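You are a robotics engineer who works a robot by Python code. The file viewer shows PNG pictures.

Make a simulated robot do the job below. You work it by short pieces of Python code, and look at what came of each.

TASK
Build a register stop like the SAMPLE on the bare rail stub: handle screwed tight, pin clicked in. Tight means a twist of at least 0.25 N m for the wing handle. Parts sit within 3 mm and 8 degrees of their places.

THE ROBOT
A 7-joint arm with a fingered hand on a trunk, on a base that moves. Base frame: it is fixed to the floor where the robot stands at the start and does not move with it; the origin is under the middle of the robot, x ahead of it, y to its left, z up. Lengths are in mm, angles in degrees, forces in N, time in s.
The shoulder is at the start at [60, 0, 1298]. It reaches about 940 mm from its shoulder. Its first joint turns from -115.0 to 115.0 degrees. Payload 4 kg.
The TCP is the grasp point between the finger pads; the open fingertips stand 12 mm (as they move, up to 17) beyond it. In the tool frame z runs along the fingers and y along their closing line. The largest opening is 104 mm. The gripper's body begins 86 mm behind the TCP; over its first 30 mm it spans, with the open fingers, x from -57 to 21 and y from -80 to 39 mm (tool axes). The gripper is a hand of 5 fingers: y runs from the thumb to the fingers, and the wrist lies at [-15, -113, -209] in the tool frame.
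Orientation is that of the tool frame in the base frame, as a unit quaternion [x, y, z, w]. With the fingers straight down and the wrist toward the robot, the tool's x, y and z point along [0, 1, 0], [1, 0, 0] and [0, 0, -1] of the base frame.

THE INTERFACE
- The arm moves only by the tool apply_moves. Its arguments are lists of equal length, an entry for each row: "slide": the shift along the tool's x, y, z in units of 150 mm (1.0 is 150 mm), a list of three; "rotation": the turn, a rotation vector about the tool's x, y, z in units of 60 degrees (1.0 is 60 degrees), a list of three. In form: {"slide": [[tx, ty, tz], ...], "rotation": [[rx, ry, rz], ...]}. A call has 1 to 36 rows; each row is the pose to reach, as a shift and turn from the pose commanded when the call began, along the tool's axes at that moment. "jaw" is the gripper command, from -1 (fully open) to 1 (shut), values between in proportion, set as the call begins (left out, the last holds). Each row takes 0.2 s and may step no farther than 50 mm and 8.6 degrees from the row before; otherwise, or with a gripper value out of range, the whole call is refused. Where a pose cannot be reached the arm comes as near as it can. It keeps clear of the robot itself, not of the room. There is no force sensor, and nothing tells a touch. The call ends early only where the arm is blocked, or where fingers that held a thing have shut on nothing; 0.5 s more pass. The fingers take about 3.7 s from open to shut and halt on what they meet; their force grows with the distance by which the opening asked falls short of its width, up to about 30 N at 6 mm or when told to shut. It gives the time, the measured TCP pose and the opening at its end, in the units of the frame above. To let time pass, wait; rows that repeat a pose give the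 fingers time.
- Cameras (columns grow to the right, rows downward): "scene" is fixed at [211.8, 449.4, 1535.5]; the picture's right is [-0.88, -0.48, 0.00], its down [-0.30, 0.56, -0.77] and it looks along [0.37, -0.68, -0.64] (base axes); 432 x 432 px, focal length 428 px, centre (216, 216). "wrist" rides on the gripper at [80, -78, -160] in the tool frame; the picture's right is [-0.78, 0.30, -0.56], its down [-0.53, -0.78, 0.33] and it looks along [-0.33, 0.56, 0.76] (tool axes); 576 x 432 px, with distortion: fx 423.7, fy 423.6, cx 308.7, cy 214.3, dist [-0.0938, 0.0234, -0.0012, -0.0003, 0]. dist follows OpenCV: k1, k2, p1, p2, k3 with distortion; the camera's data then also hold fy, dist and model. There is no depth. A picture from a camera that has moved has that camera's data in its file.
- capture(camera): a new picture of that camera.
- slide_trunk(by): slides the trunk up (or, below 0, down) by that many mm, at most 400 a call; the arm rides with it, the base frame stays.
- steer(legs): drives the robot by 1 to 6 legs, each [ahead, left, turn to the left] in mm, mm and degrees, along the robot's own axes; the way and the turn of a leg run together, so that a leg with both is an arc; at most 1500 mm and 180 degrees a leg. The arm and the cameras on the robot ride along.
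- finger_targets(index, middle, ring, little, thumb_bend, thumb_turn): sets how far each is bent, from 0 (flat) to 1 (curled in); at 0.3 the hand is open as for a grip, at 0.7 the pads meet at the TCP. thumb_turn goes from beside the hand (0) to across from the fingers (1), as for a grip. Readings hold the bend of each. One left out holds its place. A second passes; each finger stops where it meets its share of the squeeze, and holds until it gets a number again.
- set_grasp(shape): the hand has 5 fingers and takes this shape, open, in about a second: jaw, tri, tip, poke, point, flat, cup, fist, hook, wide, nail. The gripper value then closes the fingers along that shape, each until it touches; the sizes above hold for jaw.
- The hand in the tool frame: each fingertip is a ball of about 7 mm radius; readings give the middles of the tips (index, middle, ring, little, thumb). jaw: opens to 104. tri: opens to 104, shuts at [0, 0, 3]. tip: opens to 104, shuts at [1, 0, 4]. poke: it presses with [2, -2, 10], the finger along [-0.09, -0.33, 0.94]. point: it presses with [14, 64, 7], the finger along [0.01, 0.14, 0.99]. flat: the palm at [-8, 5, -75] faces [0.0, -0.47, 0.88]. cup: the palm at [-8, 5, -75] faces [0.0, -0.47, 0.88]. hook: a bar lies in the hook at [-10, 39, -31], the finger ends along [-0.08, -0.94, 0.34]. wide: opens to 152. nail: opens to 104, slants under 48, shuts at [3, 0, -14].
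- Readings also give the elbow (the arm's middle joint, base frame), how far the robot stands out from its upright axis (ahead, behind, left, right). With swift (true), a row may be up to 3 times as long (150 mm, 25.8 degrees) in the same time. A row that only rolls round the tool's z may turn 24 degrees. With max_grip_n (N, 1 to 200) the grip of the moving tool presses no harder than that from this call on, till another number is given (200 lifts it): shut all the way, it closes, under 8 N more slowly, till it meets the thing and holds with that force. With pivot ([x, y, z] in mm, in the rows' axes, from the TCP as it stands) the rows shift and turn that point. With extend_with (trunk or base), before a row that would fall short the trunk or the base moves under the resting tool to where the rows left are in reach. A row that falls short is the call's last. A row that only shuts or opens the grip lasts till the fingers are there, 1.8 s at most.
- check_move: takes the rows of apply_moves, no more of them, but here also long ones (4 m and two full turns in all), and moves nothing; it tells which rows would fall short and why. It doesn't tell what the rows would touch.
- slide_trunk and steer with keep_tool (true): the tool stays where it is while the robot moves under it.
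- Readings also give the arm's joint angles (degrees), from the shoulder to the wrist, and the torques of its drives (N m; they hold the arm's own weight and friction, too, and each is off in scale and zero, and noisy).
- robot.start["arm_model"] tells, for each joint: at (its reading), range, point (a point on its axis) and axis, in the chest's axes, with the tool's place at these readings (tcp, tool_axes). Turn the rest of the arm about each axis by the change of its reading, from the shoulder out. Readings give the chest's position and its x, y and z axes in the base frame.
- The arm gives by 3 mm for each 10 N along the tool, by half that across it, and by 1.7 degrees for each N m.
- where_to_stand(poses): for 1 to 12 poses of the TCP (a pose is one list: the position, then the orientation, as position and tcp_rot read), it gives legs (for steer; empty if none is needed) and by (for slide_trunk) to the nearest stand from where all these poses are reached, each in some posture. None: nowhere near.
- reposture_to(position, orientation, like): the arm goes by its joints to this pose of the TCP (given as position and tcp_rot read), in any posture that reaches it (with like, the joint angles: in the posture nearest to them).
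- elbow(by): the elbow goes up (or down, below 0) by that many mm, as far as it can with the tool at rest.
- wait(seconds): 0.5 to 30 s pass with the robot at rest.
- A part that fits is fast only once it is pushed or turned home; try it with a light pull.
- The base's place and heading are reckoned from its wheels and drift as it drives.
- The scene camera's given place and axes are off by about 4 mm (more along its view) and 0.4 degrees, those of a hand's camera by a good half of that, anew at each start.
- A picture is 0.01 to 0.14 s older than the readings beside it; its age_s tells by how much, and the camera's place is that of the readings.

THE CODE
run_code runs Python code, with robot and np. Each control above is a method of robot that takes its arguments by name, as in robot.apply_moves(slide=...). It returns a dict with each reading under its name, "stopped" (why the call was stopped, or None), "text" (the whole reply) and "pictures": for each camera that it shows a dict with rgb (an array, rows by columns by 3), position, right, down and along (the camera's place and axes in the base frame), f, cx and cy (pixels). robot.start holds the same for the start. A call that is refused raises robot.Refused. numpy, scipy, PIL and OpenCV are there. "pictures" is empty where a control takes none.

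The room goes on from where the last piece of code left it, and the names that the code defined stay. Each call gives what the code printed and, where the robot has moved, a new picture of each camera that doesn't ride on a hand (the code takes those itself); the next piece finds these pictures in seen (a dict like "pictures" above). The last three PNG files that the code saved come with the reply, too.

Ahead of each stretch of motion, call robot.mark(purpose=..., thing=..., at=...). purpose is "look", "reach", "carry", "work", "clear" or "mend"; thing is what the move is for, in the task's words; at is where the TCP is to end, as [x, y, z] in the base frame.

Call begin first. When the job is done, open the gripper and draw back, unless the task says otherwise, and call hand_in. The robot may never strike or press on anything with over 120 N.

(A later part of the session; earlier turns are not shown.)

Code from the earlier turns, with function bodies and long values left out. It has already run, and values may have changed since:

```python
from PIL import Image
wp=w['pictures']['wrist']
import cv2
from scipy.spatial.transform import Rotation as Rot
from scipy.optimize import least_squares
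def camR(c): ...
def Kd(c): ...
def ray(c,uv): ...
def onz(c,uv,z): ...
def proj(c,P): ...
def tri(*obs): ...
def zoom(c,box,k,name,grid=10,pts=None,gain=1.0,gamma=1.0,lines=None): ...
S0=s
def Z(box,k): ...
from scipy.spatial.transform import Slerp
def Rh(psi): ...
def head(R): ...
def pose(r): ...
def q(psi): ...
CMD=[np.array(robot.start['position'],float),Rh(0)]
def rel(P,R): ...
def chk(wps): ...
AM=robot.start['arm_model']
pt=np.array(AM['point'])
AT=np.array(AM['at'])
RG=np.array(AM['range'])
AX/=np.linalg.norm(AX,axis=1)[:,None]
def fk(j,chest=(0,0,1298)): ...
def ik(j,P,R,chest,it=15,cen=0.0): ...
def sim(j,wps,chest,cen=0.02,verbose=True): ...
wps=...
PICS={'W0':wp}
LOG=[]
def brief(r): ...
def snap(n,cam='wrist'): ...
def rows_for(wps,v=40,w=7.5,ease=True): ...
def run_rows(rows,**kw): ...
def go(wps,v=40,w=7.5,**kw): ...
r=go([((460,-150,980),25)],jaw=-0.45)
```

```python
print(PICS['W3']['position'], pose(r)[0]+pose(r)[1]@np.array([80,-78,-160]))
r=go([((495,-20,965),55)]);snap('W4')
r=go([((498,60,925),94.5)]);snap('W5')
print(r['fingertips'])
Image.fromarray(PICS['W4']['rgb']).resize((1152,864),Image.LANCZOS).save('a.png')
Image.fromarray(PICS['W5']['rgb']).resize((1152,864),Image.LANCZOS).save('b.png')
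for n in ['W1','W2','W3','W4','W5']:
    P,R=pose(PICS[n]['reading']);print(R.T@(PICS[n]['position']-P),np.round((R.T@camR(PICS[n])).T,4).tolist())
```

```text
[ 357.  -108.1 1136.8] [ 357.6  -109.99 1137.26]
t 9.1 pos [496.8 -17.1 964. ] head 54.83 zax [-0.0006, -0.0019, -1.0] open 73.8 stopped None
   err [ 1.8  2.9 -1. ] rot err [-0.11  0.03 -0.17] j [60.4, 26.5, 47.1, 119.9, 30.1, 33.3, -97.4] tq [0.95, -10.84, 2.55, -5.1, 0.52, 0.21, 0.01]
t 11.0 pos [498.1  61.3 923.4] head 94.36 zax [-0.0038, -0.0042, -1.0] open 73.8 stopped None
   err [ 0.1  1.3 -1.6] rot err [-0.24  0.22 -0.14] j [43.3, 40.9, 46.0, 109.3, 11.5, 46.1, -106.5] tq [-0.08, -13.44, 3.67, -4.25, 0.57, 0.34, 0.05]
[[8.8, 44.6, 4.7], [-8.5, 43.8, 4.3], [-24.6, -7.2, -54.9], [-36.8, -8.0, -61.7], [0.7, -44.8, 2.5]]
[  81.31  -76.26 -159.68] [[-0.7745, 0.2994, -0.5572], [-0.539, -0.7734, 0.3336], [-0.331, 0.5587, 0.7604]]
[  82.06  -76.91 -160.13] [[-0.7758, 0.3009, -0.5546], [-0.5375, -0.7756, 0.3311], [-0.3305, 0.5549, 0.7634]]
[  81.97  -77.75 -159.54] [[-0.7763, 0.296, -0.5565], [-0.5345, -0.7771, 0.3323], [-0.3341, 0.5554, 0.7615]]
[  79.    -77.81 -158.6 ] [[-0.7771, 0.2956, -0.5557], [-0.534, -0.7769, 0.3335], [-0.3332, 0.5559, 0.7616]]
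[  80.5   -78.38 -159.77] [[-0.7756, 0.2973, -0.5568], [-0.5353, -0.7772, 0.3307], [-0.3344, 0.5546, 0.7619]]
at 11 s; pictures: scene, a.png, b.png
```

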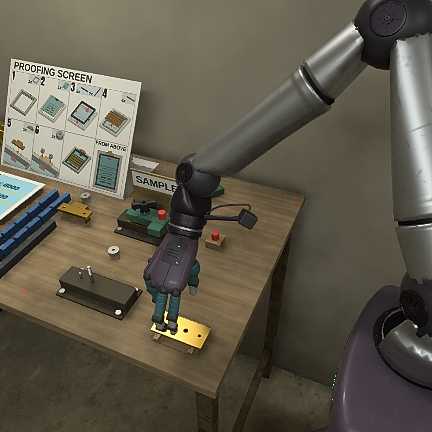

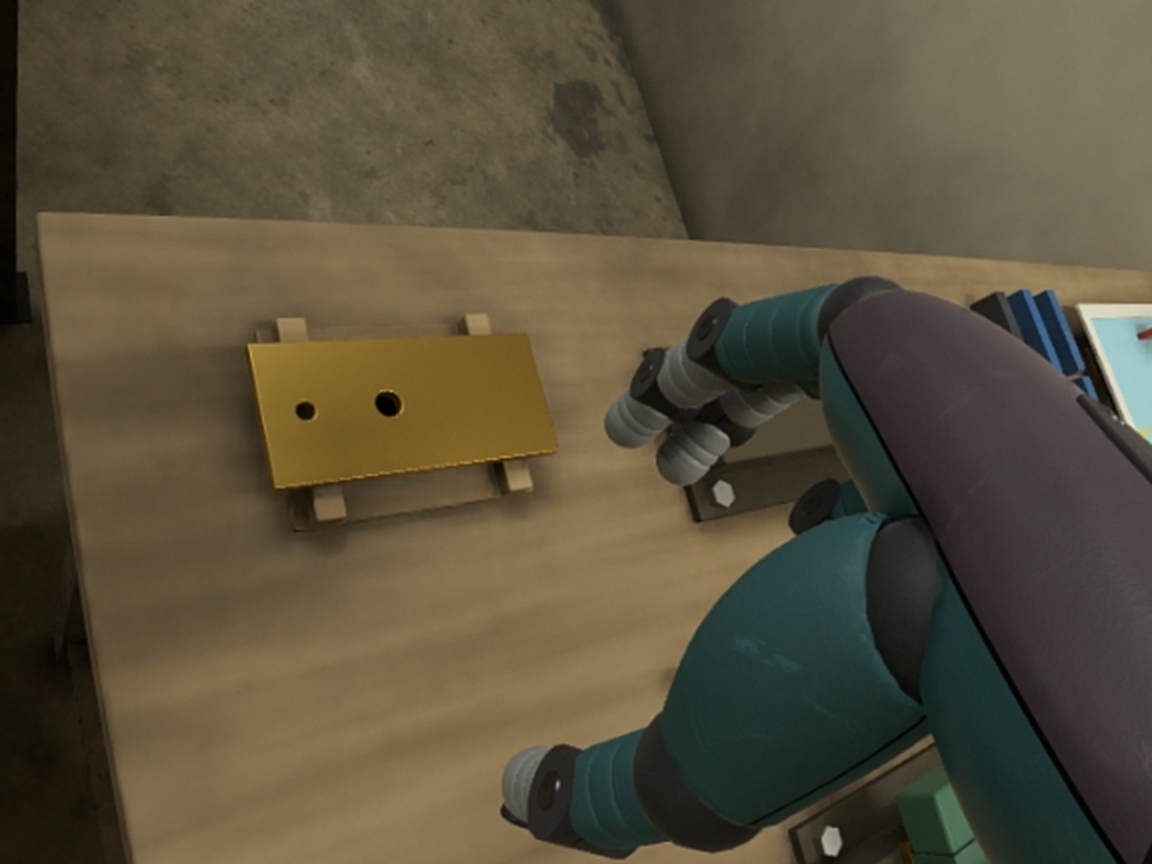

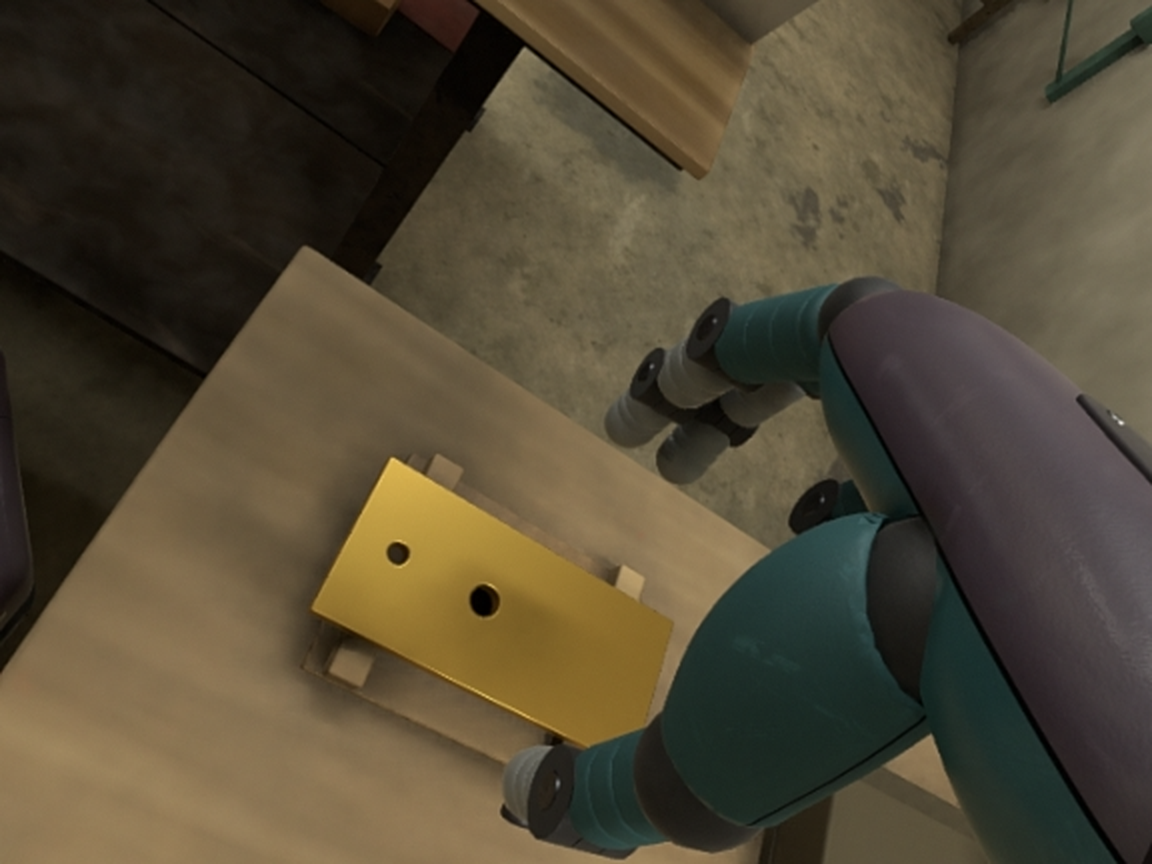

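```python
CT=np.array([80.5,-77.8,-159.6]);CR=camR({'right':[-0.7768,0.2964,-0.5557],'down':[-0.5346,-0.7768,0.3329],'along':[-0.333,0.5557,0.7618]})
def tool_from_cam(c):
    R=camR(c)@CR.T; return c['position']-R@CT,R
for n in PICS:
    P,R=tool_from_cam(PICS[n]);print(n,P,round(head(R),2),np.round(R[:,2],4).tolist())
    if n!='W0':
        rd=PICS[n]['reading'];p,r_,_,_=fk(rd['joint angles'],np.zeros(3));A=np.array(rd['chest axes']).T
        print('   read',rd['position'],'fk',A@p+rd['chest position'],round(head(A@r_),2))
x=snap('W5b');print(x['position'],PICS['W5']['position'])
zoom(PICS['W3'],(0,0,170,130),7,'a.png')
zoom(PICS['W4'],(115,145,295,275),7,'b.png')
zoom(PICS['W5'],(145,220,345,390),6,'c.png')
```

```text
W0 [ 283.9 -349.  1170.7] 0.0 [-0.0, -0.0, -1.0]
W1 [ 346.14 -348.88 1171.01] 0.13 [0.0004, 0.0002, -1.0]
   read [343.9, -349.9, 1170.7] fk [ 344.77 -348.98 1170.58] 0.03
W2 [ 343.89 -348.98  982.28] 0.06 [-0.0012, -0.001, -1.0]
   read [343.1, -350.9, 982.0] fk [ 344.07 -349.3   983.89] -0.0
W3 [ 461.07 -148.67  977.02] 24.88 [-0.0024, -0.0017, -1.0]
   read [461.6, -149.8, 977.0] fk [ 460.47 -148.35  979.39] 24.92
W4 [498.05 -17.94 963.03] 54.8 [-0.0005, -0.0013, -1.0]
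   read [496.8, -17.1, 964.0] fk [496.1  -17.11 963.08] 54.72
W5 [498.47  60.53 923.62] 94.36 [-0.0017, -0.0054, -1.0]
   read [498.1, 61.3, 923.4] fk [496.59  61.2  924.62] 94.34
[ 424.4  -22.3 1083.8] [ 424.4  -22.3 1083.8]
at 11 s; pictures: a.png, b.png, c.png
```

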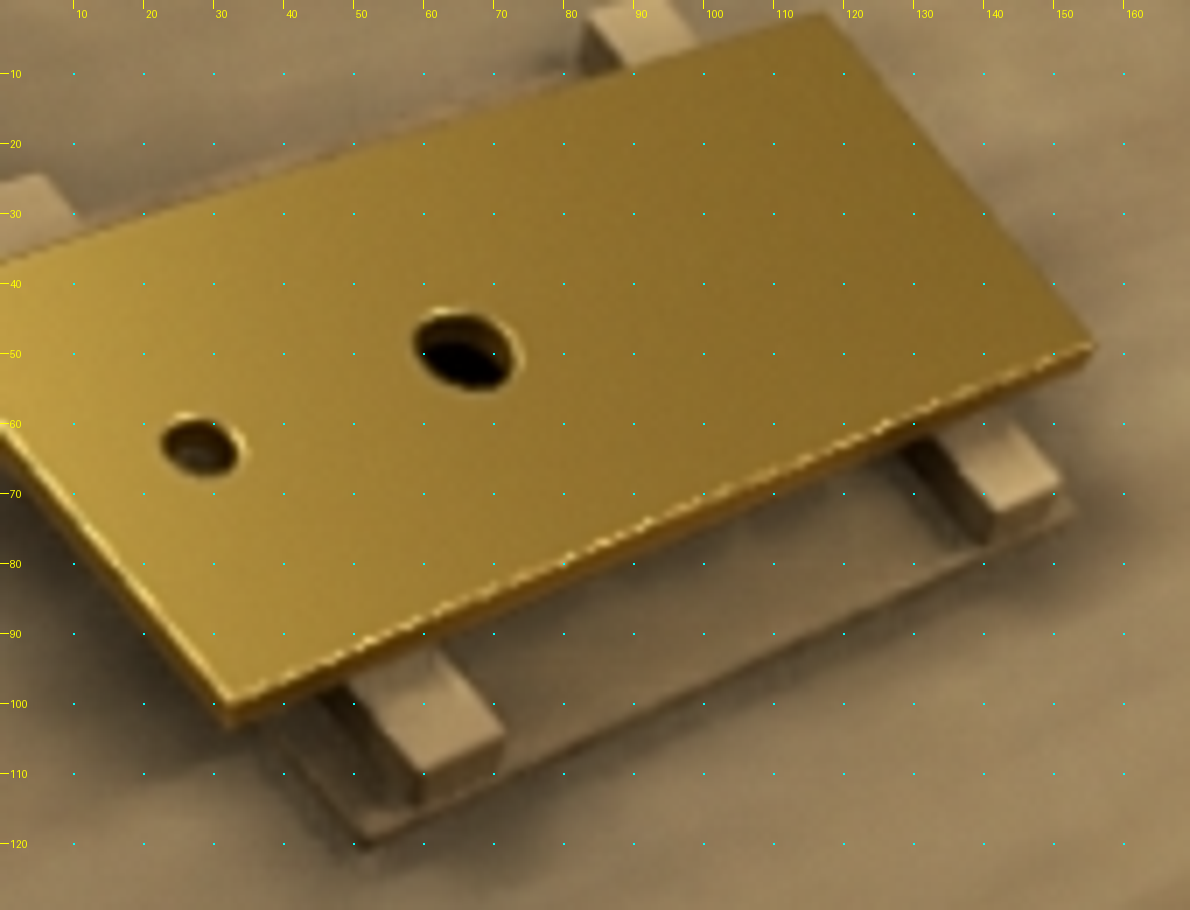

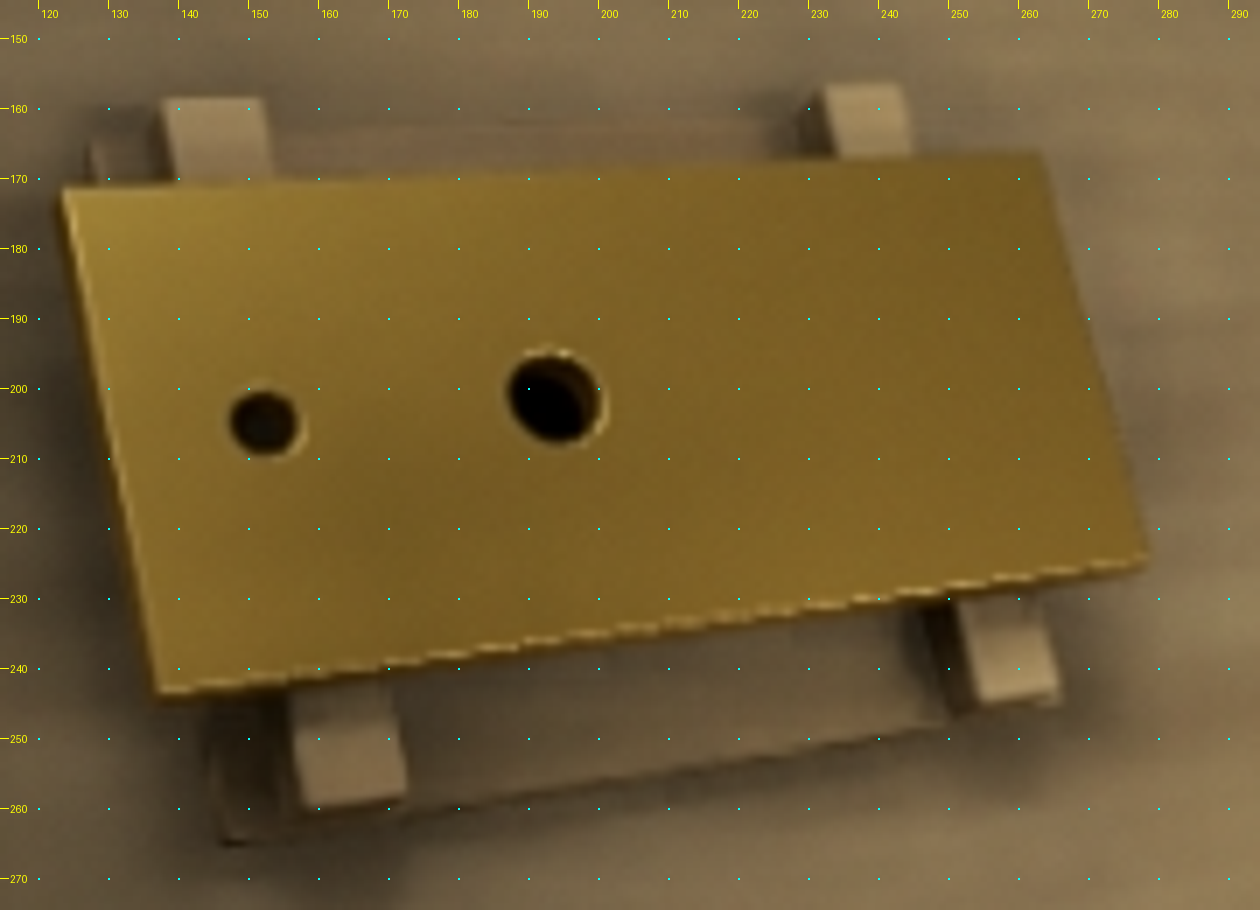

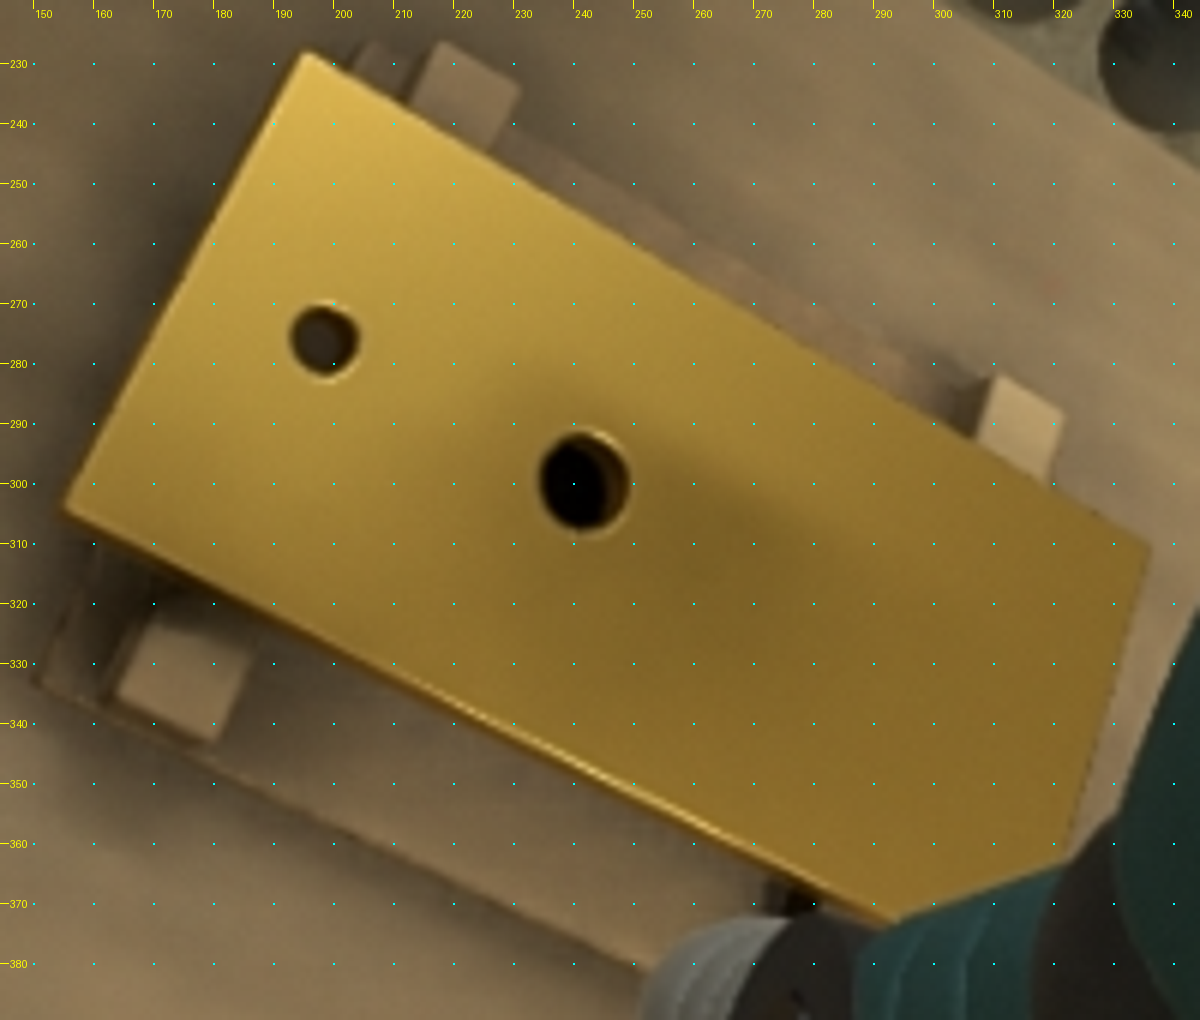

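```python
PICS['S0']=S0
OBS={}
def ob(n,pic,uv): OBS.setdefault(n,{})[pic]=np.array(uv,float)
a=Z((105,170),8); b=Z((100,0),6); c=Z((50,240),7)
for n,p,q_ in [('washer',(1155,381),(606,928)),('pin',(882,500),(238,432)),('g big',(695,197),(911,449)),('g mid',(816,154),(1007,601)),('g small',(890,127),(1066,695)),
 ('g c2',(955,148),(1038,765)),('g c3',(890,87),(1146,722)),('g c1b',(692,289),(789,458)),('g c2b',(954,187),(1004,802)),('blue',(643,615),(175,267)),('sbolt1',(516,593),(183,111)),('blk1',(801,566),(178,378)),('blk2',(918,601),(101,486)),('blk3',(965,524),(256,582))]:
    ob(n,'S0',a(*p));ob(n,'W0',b(*q_))
for n,p in [('sh1',(790,490)),('sh2',(703,626)),('sh3',(1056,764)),('sh4',(1131,621)),('shB',(950,633)),('shS',(1046,670)),('handle',(765,165)),('nut',(444,68))]: ob(n,'S0',c(*p))
f=Z((0,0),7)
for n,p in [('sh1',(1097,345)),('sh2',(824,9)),('sh4',(230,703)),('shB',(465,351)),('shS',(201,446)),('st1',(425,769)),('st2',(506,734)),('st3',(999,511)),('st4',(1062,481)),('bd',(365,838))]: ob(n,'W3',f(*p))
f=Z((115,145),7)
for n,p in [('sh1',(1149,563)),('sh2',(1041,151)),('sh3',(63,188)),('sh4',(158,692)),('shB',(555,398)),('shS',(265,424)),('st1',(304,807)),('st2',(408,795)),('st3',(979,703)),('st4',(1060,694)),('st5',(162,98)),('st6',(261,97)),('st7',(823,85)),('st8',(898,83)),('bd',(222,840))]: ob(n,'W4',f(*p))
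f=Z((145,220),6)
for n,p in [('sh2',(1153,546)),('sh3',(305,50)),('sh4',(64,507)),('shB',(585,482)),('shS',(325,341)),('st1',(116,695)),('st2',(215,742)),('st5',(441,40)),('st6',(522,89)),('st7',(999,373)),('st8',(1066,413)),('bd',(35,680))]: ob(n,'W5',f(*p))
zoom(PICS['W3'],(220,20,400,170),7,'a.png')
zoom(PICS['W3'],(240,185,400,425),5,'b.png',pts=proj({**PICS['W3'],'position':CT,'right':CR[:,0],'down':CR[:,1],'along':CR[:,2]},np.array(LOG[-1]['fingertips'])))
zoom(PICS['W2'],(220,0,380,135),8,'c.png')
```

```text
at 11 s; pictures: a.png, b.png, c.png
```

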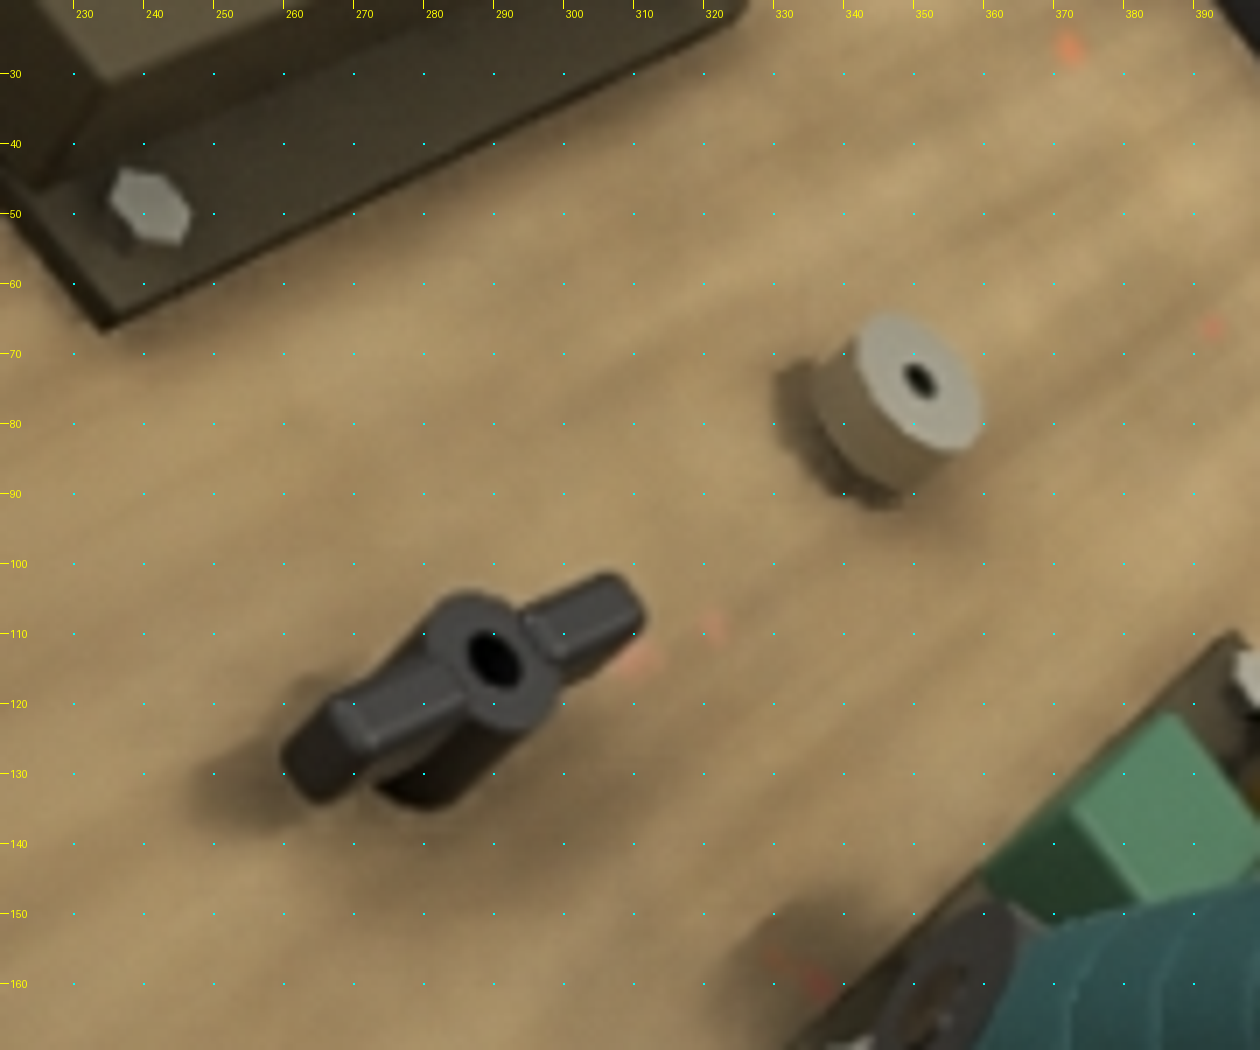

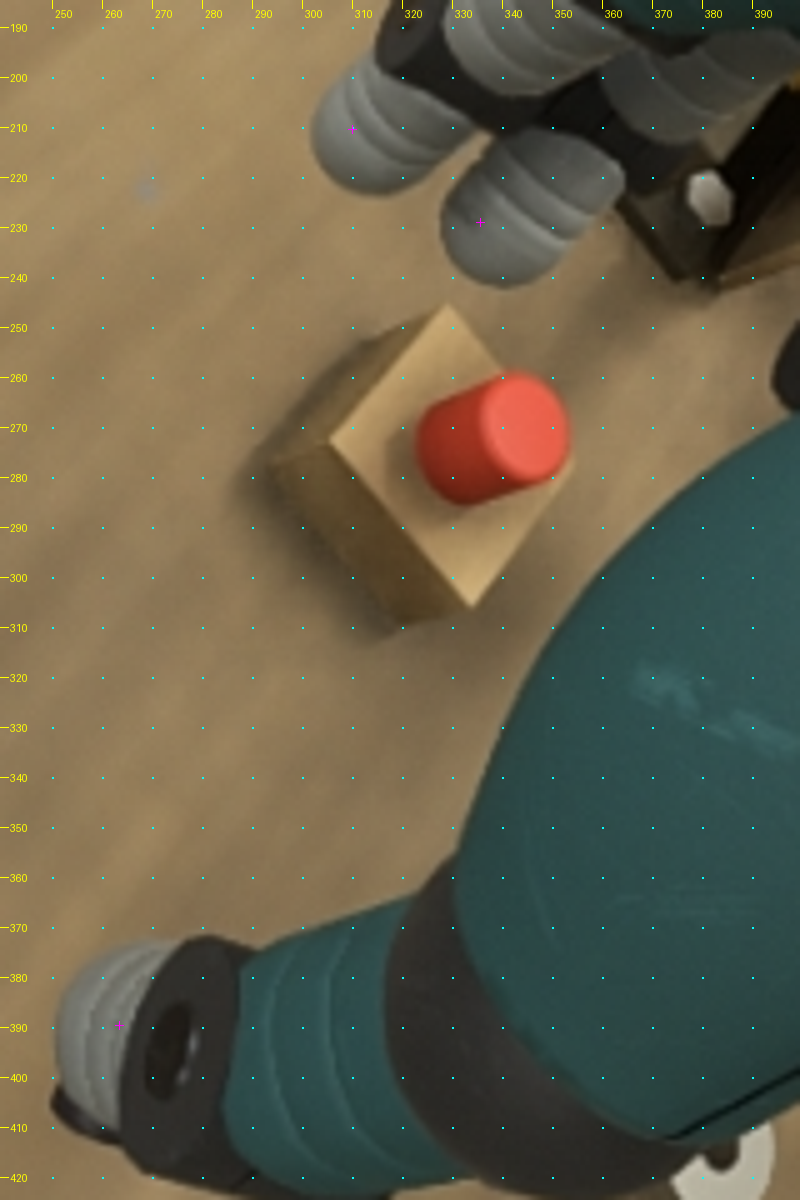

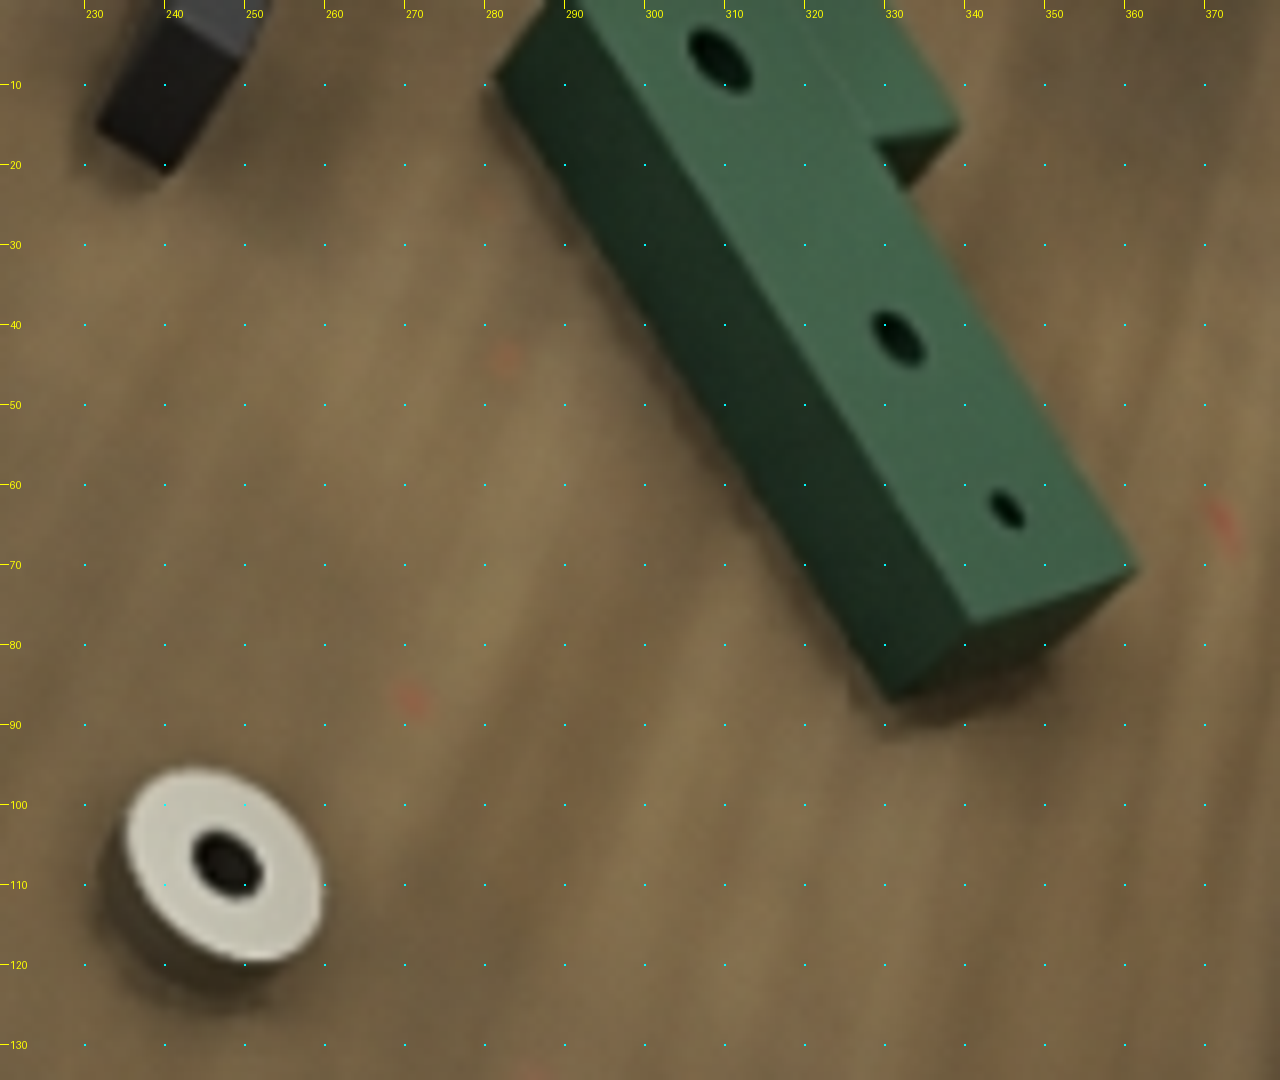

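```python
f=Z((220,20),7)
for n,p in [('handle',(494,660)),('nut',(920,381)),('bolt2',(151,206)),('rail4',(108,85))]: ob(n,'W3',f(*p))
ob('rail4','S0',c(598,340))
f=Z((240,185),5)
for n,p in [('pin',(525,425)),('blk1',(448,302)),('blk2',(329,439)),('blk3',(472,609)),('sbolt2',(710,198))]: ob(n,'W3',f(*p))
ob('sbolt2','W0',b(430,271))
f=Z((220,0),8)
for n,p in [('washer',(227,864)),('g big',(720,60)),('g mid',(898,338)),('g small',(1007,509)),('g c2',(975,624)),('g c3',(1139,570)),('g c1b',(495,76)),('g c2b',(892,703))]: ob(n,'W2',f(*p))
def blob(cam,uv,rad,dark=True,thr=.5):
    g=cam['rgb'].astype(float).mean(2);k=6
    x0,y0=int(round(uv[0]))-rad,int(round(uv[1]))-rad
    p=cv2.resize(g[y0:y0+2*rad+1,x0:x0+2*rad+1],None,fx=k,fy=k,interpolation=cv2.INTER_CUBIC)
    if not dark:p=-p
    m=p.shape[0]//2;yy,xx=np.indices(p.shape);rr=np.hypot(xx-m,yy-m)
    bg=np.median(p[(rr>m*.8)&(rr<m)]);pp=np.where(rr<m*.6,p,1e9);iy,ix=np.unravel_index(pp.argmin(),p.shape)
    M=(p<p[iy,ix]+(bg-p[iy,ix])*thr).astype(np.uint8);n,L=cv2.connectedComponents(M);M=L==L[iy,ix]
    ys,xs=np.nonzero(M);ev=np.sqrt(np.linalg.eigvalsh(np.cov(xs,ys)))*4/k
    return np.array([x0+(xs.mean()+.5)/k-.5,y0+(ys.mean()+.5)/k-.5]),ev
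for n,uv,rad in [('washer',(180,189),7),('g big',(236,99),7),('g mid',(253,126),7),('g small',(264,143),6)]:
    p,ev=blob(PICS['W1'],uv,rad);print(n,p,ev);ob(n,'W1',p)
p,ev=blob(PICS['W4'],(361,246),11,False);ob('bolt2','W4',p);print(p,ev)
p,ev=blob(PICS['W4'],(415,420),11,False);ob('sbolt1','W4',p);print(p,ev)
PICS['W0']['reading']=robot.start
def prior(n):
    c=PICS[n];P1,R1=tool_from_cam(c);rd=c['reading'];P2,R2=pose(rd)
    p,r_,_,_=fk(rd['joint angles'],np.zeros(3));A=np.array(rd['chest axes']).T;P3=A@p+rd['chest position'];R3=A@r_
    return (P1+P2*1.5+P3*.7)/3.2,Rot.from_matrix([R1,R2,R3]).mean().as_matrix()
def mk(c,P,R): return {**c,'position':P,'right':R[:,0],'down':R[:,1],'along':R[:,2]}
def pj(c,P,R,X):
    Q=(X-P)@R;x=Q[:,0]/Q[:,2];y=Q[:,1]/Q[:,2]
    if 'dist' in c:
        k1,k2,p1,p2,k3=c['dist'];r2=x*x+y*y;s_=1+k1*r2+k2*r2*r2
        x,y=x*s_+2*p1*x*y+p2*(r2+2*x*x),y*s_+p1*(r2+2*y*y)+2*p2*x*y
    return np.c_[c['f']*x+c['cx'],c.get('fy',c['f'])*y+c['cy']]
RV=lambda v:Rot.from_rotvec(np.radians(v)).as_matrix()
CAM={};PT={};TOOL={};HE={}
def bundle(verbose=True):
    names=[n for n in OBS if len(OBS[n])>1];pics=sorted({p for n in names for p in OBS[n]})
    pri={p:(prior(p) if p!='S0' else (S0['position'],camR(S0))) for p in pics}
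    X0=np.array([tri(*[(PICS[p],uv) for p,uv in OBS[n].items()])[0] for n in names])
    idx={p:[i for i,n in enumerate(names) if p in OBS[n]] for p in pics};uvs={p:np.array([OBS[names[i]][p] for i in idx[p]]) for p in pics}
    def unpack(x):
        ct=CT+x[:3];cr=CR@RV(x[3:6]);cams={};tools={}
        for k,p in enumerate(pics):
            d=x[6+6*k:12+6*k];P=pri[p][0]+d[:3];R=RV(d[3:])@pri[p][1];tools[p]=(P,R)
            cams[p]=(P,R) if p=='S0' else (P+R@ct,R@cr)
        return ct,cr,cams,tools,X0+x[6+6*len(pics):].reshape(-1,3)
    def res(x):
        ct,cr,cams,tools,X=unpack(x);o=[x[:3]/2,x[3:6]/.25]
        for k,p in enumerate(pics):
            d=x[6+6*k:12+6*k];sp,sr=(5,.5) if p=='S0' else (1.5,.15) if p=='W0' else (.5,.07)
            e=((pj(PICS[p],*cams[p],X[idx[p]])-uvs[p])/.3).ravel()
            o+=[d[:3]/sp,d[3:]/sr,np.sign(e)*np.sqrt(8*(np.sqrt(1+e*e/4)-1))]
        return np.concatenate(o)
    so=least_squares(res,np.zeros(6+6*len(pics)+3*len(names)),diff_step=None,method='trf',max_nfev=40)
    ct,cr,cams,tools,X=unpack(so.x);sd=np.sqrt(np.diag(np.linalg.inv(so.jac.T@so.jac)))
    HE['t'],HE['R']=ct,cr
    print('cost',round(so.cost,1),'dof',len(so.fun)-len(so.x),'handeye',so.x[:6],'sd',sd[:6])
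    for k,p in enumerate(pics):
        CAM[p]=mk(PICS[p],*cams[p]);TOOL[p]=tools[p];e=pj(PICS[p],*cams[p],X[idx[p]])-uvs[p];w_=np.abs(e).max(1).argmax()
        if verbose:print(p,so.x[6+6*k:12+6*k],'rms %.2f'%np.sqrt((e**2).mean()),'worst',names[idx[p][w_]],e[w_])
    for i,n in enumerate(names):PT[n]=X[i]
bundle()
for n in PT:print(n,PT[n])
def tcam(c): return mk(c,HE['t'],HE['R'])
print(proj(tcam(PICS['W5']),LOG[-1]['fingertips']))
```

```text
washer [179.62 188.4 ] [5.73 6.92]
g big [235.94  99.  ] [4.98 7.38]
g mid [252.77 126.  ] [4.1  5.77]
g small [263.14 142.65] [2.63 3.58]
[361.44 246.29] [ 9.15 12.92]
[415.22 420.16] [ 9.44 14.67]
cost 23.3 dof 94 handeye [ 1.73 -1.32 -0.19  0.09 -0.08 -0.01] sd [0.88 0.87 1.93 0.16 0.15 0.14]
S0 [-1.12  6.13 -1.41 -0.05 -0.07  0.11] rms 0.14 worst rail4 [0.21 0.38]
W0 [ 0.3  -0.25  0.39 -0.01  0.03  0.  ] rms 0.12 worst blk2 [-0.29  0.15]
W1 [-0.07 -0.37  0.02 -0.04  0.   -0.03] rms 0.05 worst g mid [0.08 0.01]
W2 [ 0.16  0.43  0.04  0.02 -0.01  0.02] rms 0.08 worst g c2 [-0.22  0.05]
W3 [-0.49  0.08  0.08  0.04 -0.01  0.01] rms 0.15 worst st1 [-0.6   0.07]
W4 [ 0.66  0.08 -0.53 -0.02  0.01  0.02] rms 0.17 worst st2 [-0.11 -0.48]
W5 [-0.27 -0.25  0.36  0.01  0.   -0.02] rms 0.09 worst sh4 [-0.  -0.2]
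washer [ 530.63 -298.31  858.84]
pin [ 561.9  -180.68  887.67]
g big [ 695.13 -297.24  871.68]
g mid [ 672.87 -337.19  871.36]
g small [ 658.5  -361.44  871.84]
g c2 [ 635.09 -363.91  870.79]
g c3 [ 670.04 -383.5   870.37]
g c1b [ 683.54 -274.38  854.35]
g c2b [ 635.12 -364.27  852.35]
blue [ 618.84 -140.45  851.26]
sbolt1 [ 648.61 -121.39  862.38]
blk1 [ 577.64 -161.41  871.03]
blk2 [ 542.18 -164.64  871.04]
blk3 [ 544.63 -199.87  871.66]
sh1 [553.32  45.38 867.16]
sh2 [549.28  93.13 867.31]
sh3 [446.14  84.04 866.37]
sh4 [450.52  36.65 865.84]
shB [489.84  63.88 866.96]
shS [461.95  61.29 866.89]
handle [627.36 -50.66 872.87]
nut [745.14 -41.15 867.68]
st1 [463.43  26.58 861.67]
st2 [473.16  27.74 860.3 ]
st3 [532.81  32.47 862.46]
st4 [540.8   32.43 864.63]
bd [458.17  26.05 853.16]
st5 [457.19  96.1  861.26]
st6 [466.67  96.94 861.19]
st7 [526.23 101.39 863.5 ]
st8 [536.28 103.11 861.94]
bolt2 [635.89  25.84 861.68]
rail4 [625.1   34.54 878.49]
sbolt2 [ 654.75 -183.38  861.58]
[[313.74 210.89]
 [339.06 229.42]
 [433.02 312.15]
 [468.57 325.62]
 [268.3  388.75]]
at 11 s; pictures: none, as the robot has not moved
```

```python
r=go([((499.5,63.8,870.3),95.15)],v=18,jaw=-0.16);snap('W6');print(r['fingertips'])
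def guess(n):
    P,R=prior(n);return mk(PICS[n],P+R@HE['t'],R@HE['R'])
g=guess('W6')
zoom(g,(170,170,430,400),5,'a.png',pts=list(proj(g,[PT[k] for k in PT if k[:2] in('sh','st')]))+list(proj(tcam(g),r['fingertips'])))
print(prior('W6')[0])
```

```text
t 12.6 pos [497.9  63.1 871.3] head 95.27 zax [0.0, 0.0, -1.0] open 59.0 stopped None
   err [-1.6 -0.7  1. ] rot err [0.   0.   0.12] j [40.6, 48.6, 42.9, 109.3, 8.5, 39.8, -108.9] tq [0.51, -14.59, 3.85, -3.08, 0.45, 0.2, -0.05]
[[9.6, 37.2, 4.1], [-9.4, 36.9, 3.5], [-24.6, -7.2, -54.9], [-36.6, -7.4, -61.5], [0.1, -38.4, 2.8]]
[497.51  64.17 871.83]
at 13 s; pictures: scene, a.png
```

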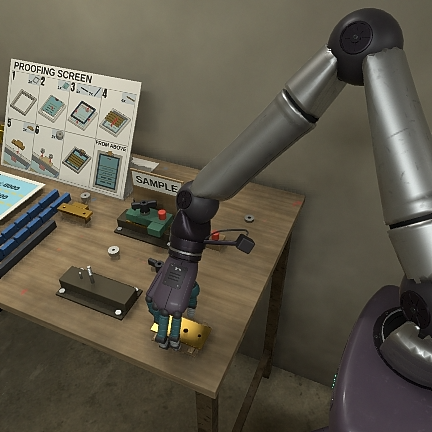

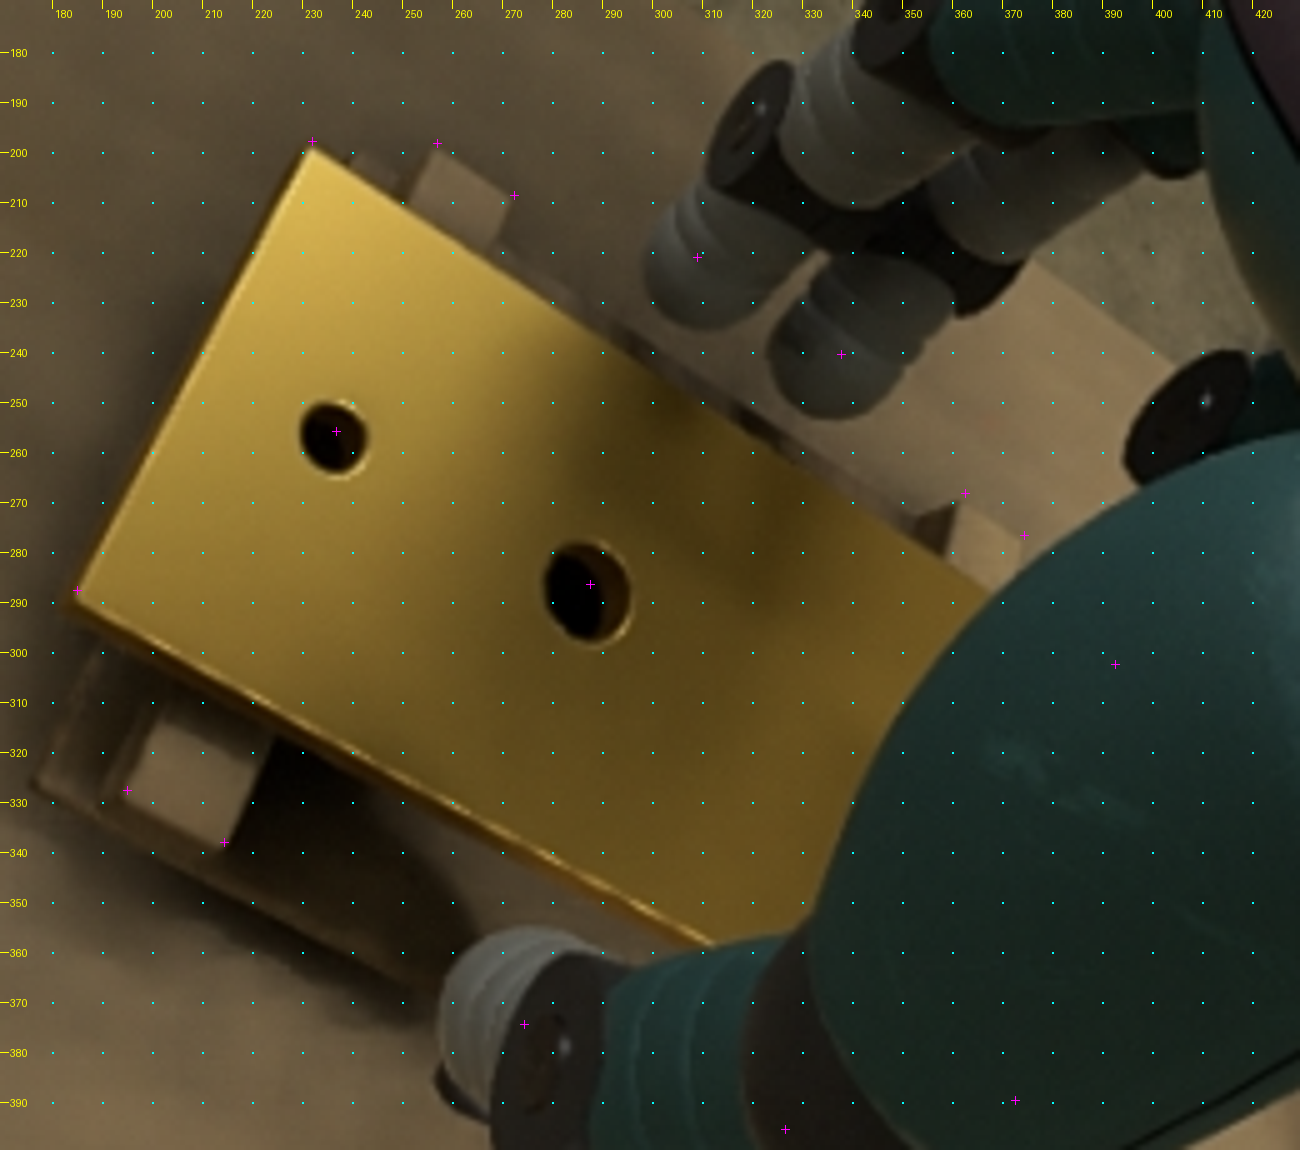

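```python
f=Z((170,170),5)
for n,p in [('sh3',(310,146)),('sh4',(74,598)),('shB',(588,592)),('shS',(335,438)),('st1',(121,797)),('st2',(220,852)),('st5',(434,147)),('st6',(514,200)),('bd',(34,781))]: ob(n,'W6',f(*p))
bundle()
P,R=TOOL['W6'];print(P,head(R))
for k in ['sh1','sh2','sh3','sh4','shB','shS','bd']:print(k,PT[k],R.T@(PT[k]-P))
```

```text
cost 26.5 dof 112 handeye [ 1.45 -1.02 -0.18  0.05 -0.11  0.  ] sd [0.8  0.82 1.93 0.15 0.15 0.14]
S0 [-0.49  5.73 -1.52 -0.04 -0.05  0.1 ] rms 0.14 worst rail4 [0.21 0.38]
W0 [ 0.35 -0.25  0.45 -0.    0.03  0.  ] rms 0.12 worst blk2 [-0.3   0.15]
W1 [-0.03 -0.38  0.04 -0.04 -0.   -0.03] rms 0.05 worst g mid [0.08 0.01]
W2 [ 0.14  0.46  0.03  0.02 -0.01  0.03] rms 0.08 worst g c2 [-0.22  0.05]
W3 [-0.5   0.08  0.09  0.04 -0.01  0.01] rms 0.17 worst st1 [-0.76  0.1 ]
W4 [ 0.65 -0.03 -0.52 -0.02  0.01  0.01] rms 0.15 worst st2 [-0.1  -0.36]
W5 [-0.27 -0.55  0.38  0.    0.   -0.02] rms 0.12 worst st2 [-0.23  0.35]
W6 [-0.02  0.38 -0.06 -0.01 -0.01  0.01] rms 0.12 worst st1 [0.23 0.12]
[497.48  64.55 871.77] 95.29167700133385
sh1 [553.56  45.19 867.04] [-54.05 -24.45   4.75]
sh2 [549.51  92.93 867.21] [-54.42  23.46   4.63]
sh3 [446.36  83.87 866.4 ] [49.12 23.95  5.35]
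sh4 [450.77  36.52 865.78] [ 49.1  -23.61   5.93]
shB [490.12  63.7  866.85] [ 7.41 -0.17  4.91]
shS [462.23  61.15 866.87] [35.42 -0.14  4.87]
bd [458.38  25.94 853.13] [ 42.51 -34.85  18.57]
at 13 s; pictures: none, as the robot has not moved
```

```python
r=go([(CMD[0]+[2.0,0.3,-2.8],95.0)]);snap('W7');print(prior('W7')[0])
def grip(j,n=1,**kw):
    r=robot.apply_moves(slide=[[0,0,0]]*n,rotation=[[0,0,0]]*n,jaw=j,**kw);brief(r);print(r['fingertips']);return r
g=guess('W7')
for k,rad in [('shB',16),('shS',12)]:
    p,ev=blob(g,proj(g,PT[k])[0],rad);print(k,p,ev,blob(PICS['W6'],OBS[k]['W6'],rad))
```

```text
t 13.4 pos [499.9  65.5 868.6] head 95.27 zax [0.0, 0.0, -1.0] open 59.1 stopped None
   err [-1.6  1.4  1.1] rot err [0.   0.   0.27] j [40.2, 49.1, 42.7, 108.7, 8.3, 39.8, -108.8] tq [-0.09, -14.83, 4.03, -3.32, 0.55, 0.22, 0.04]
[499.84  65.09 868.99]
shB [285.03 283.59] [16.3 19.3] (array([286.76, 287.89]), array([16.27, 19.35]))
shS [233.62 251.98] [12.88 14.17] (array([236.09, 257.07]), array([12.6 , 14.04]))
at 13 s; pictures: scene
```

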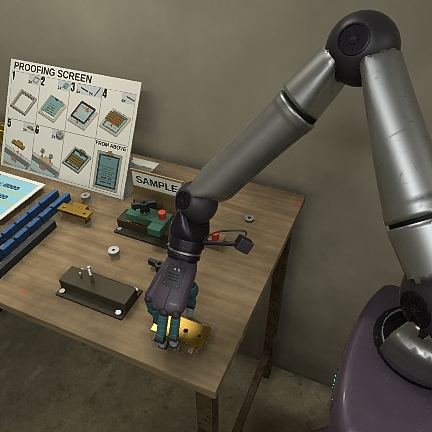

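```python
r=grip(1,max_grip_n=14);snap('W8')
zoom(PICS['W8'],(170,170,430,400),4,'a.png')
if 43<r['opening']<51:
    robot.mark(purpose='carry',thing='brass shim',at=[700,62,884])
    r=go([(CMD[0]+[0,0,45],95.0)],v=15);snap('W9');print(r['fingertips'])
    zoom(PICS['W9'],(170,170,430,400),5,'b.png')
```

```text
t 15.1 pos [499.8  65.7 868.2] head 95.27 zax [0.0, 0.0, -1.0] open 42.7 stopped None
   err [-1.7  1.6  0.7] rot err [0.   0.   0.27] j [40.2, 49.1, 42.7, 108.8, 8.2, 39.7, -108.8] tq [0.15, -15.55, 4.39, -3.23, 0.63, 0.28, 0.02]
[[7.8, 28.2, 4.3], [-8.7, 28.0, 3.8], [-25.7, -6.6, -61.5], [-36.2, -8.4, -67.2], [0.2, -30.7, 3.1]]
at 15 s; pictures: scene, a.png
```

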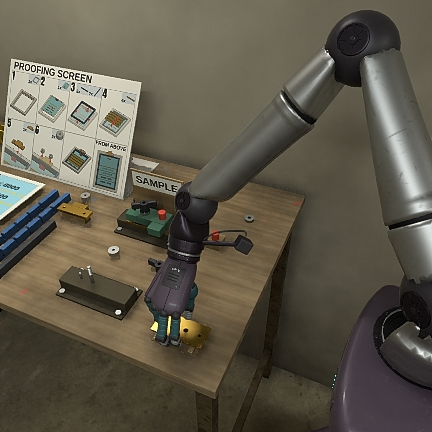

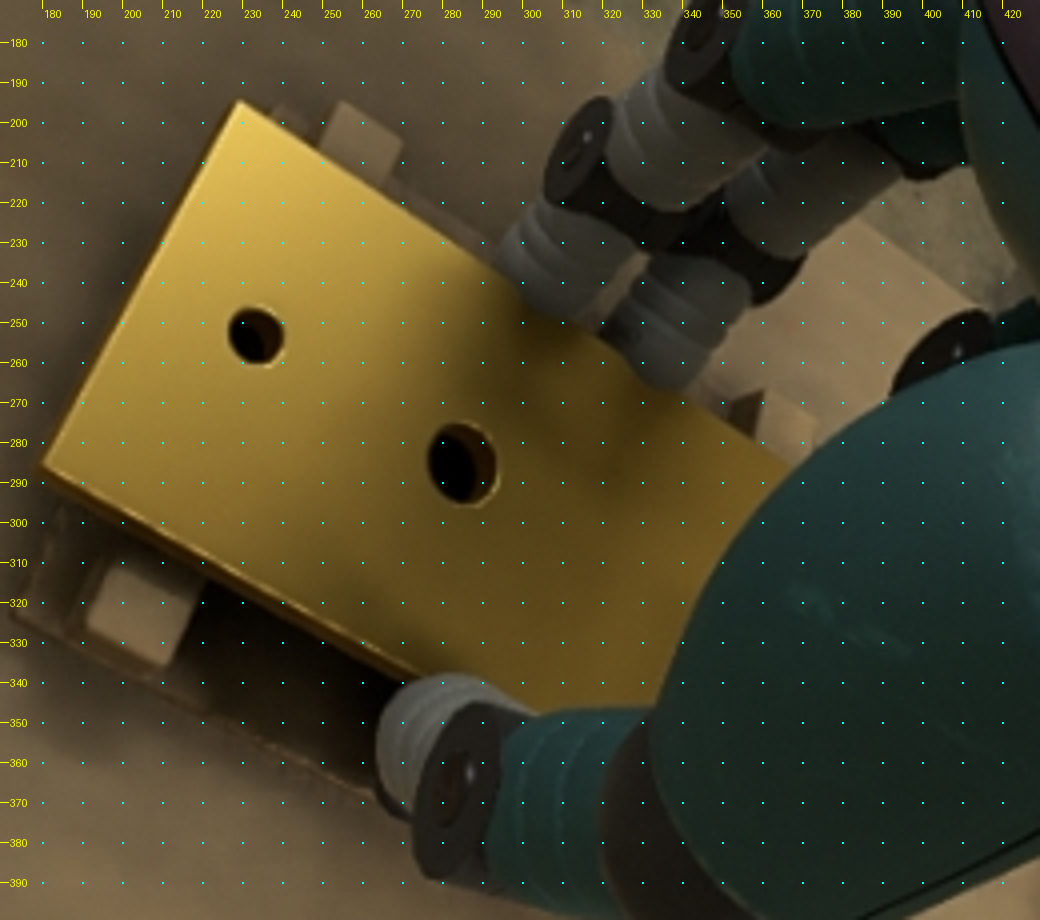

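```python
robot.mark(purpose='carry',thing='brass shim',at=[702,62,884])
print(chk([((501,64,950),95),((600,40,955),5),((702,62,945),-85.5),((702,62,884),-85.5)]))
r=go([(CMD[0]+[0,0,40],95.0)],v=15);snap('W9');print(r['fingertips'])
zoom(PICS['W9'],(170,170,430,400),5,'b.png')
for n in ['W8','W9']:print(blob(PICS[n],(285,285),16),blob(PICS[n],(233,253),12))
```

```text
would fall short: row 3, 4 (row 3: joint 6, 7 at its end (1 is at the shoulder); short by 34.0 mm and 84.0 degrees; another posture of the arm reaches the last pose; with extend_with the robot looks for a place from which the rows are in reach)
fingertips at the last pose, as now bent (base frame): [[712.0, 36.0, 880.0], [696.0, 35.0, 880.0], [677.0, 68.0, 945.0], [666.0, 68.0, 951.0], [700.0, 93.0, 881.0]]
t 16.4 pos [502.2  63.9 908.1] head 95.27 zax [0.0, 0.0, -1.0] open 41.8 stopped None
   err [ 0.7 -0.2  0.6] rot err [0.   0.   0.27] j [41.9, 43.8, 45.4, 108.6, 9.9, 44.3, -106.8] tq [0.51, -15.35, 4.6, -4.32, 0.83, 0.43, 0.06]
[[7.8, 28.2, 4.3], [-8.7, 28.0, 3.8], [-25.1, -4.7, -65.6], [-37.1, -5.5, -69.8], [0.2, -30.7, 3.1]]
(array([284.93, 285.49]), array([16.46, 19.6 ])) (array([233.44, 253.52]), array([12.95, 14.26]))
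(array([289.43, 284.41]), array([ 7.02, 18.84])) (array([232.38, 253.85]), array([12.71, 15.24]))
at 16 s; pictures: scene, b.png
```

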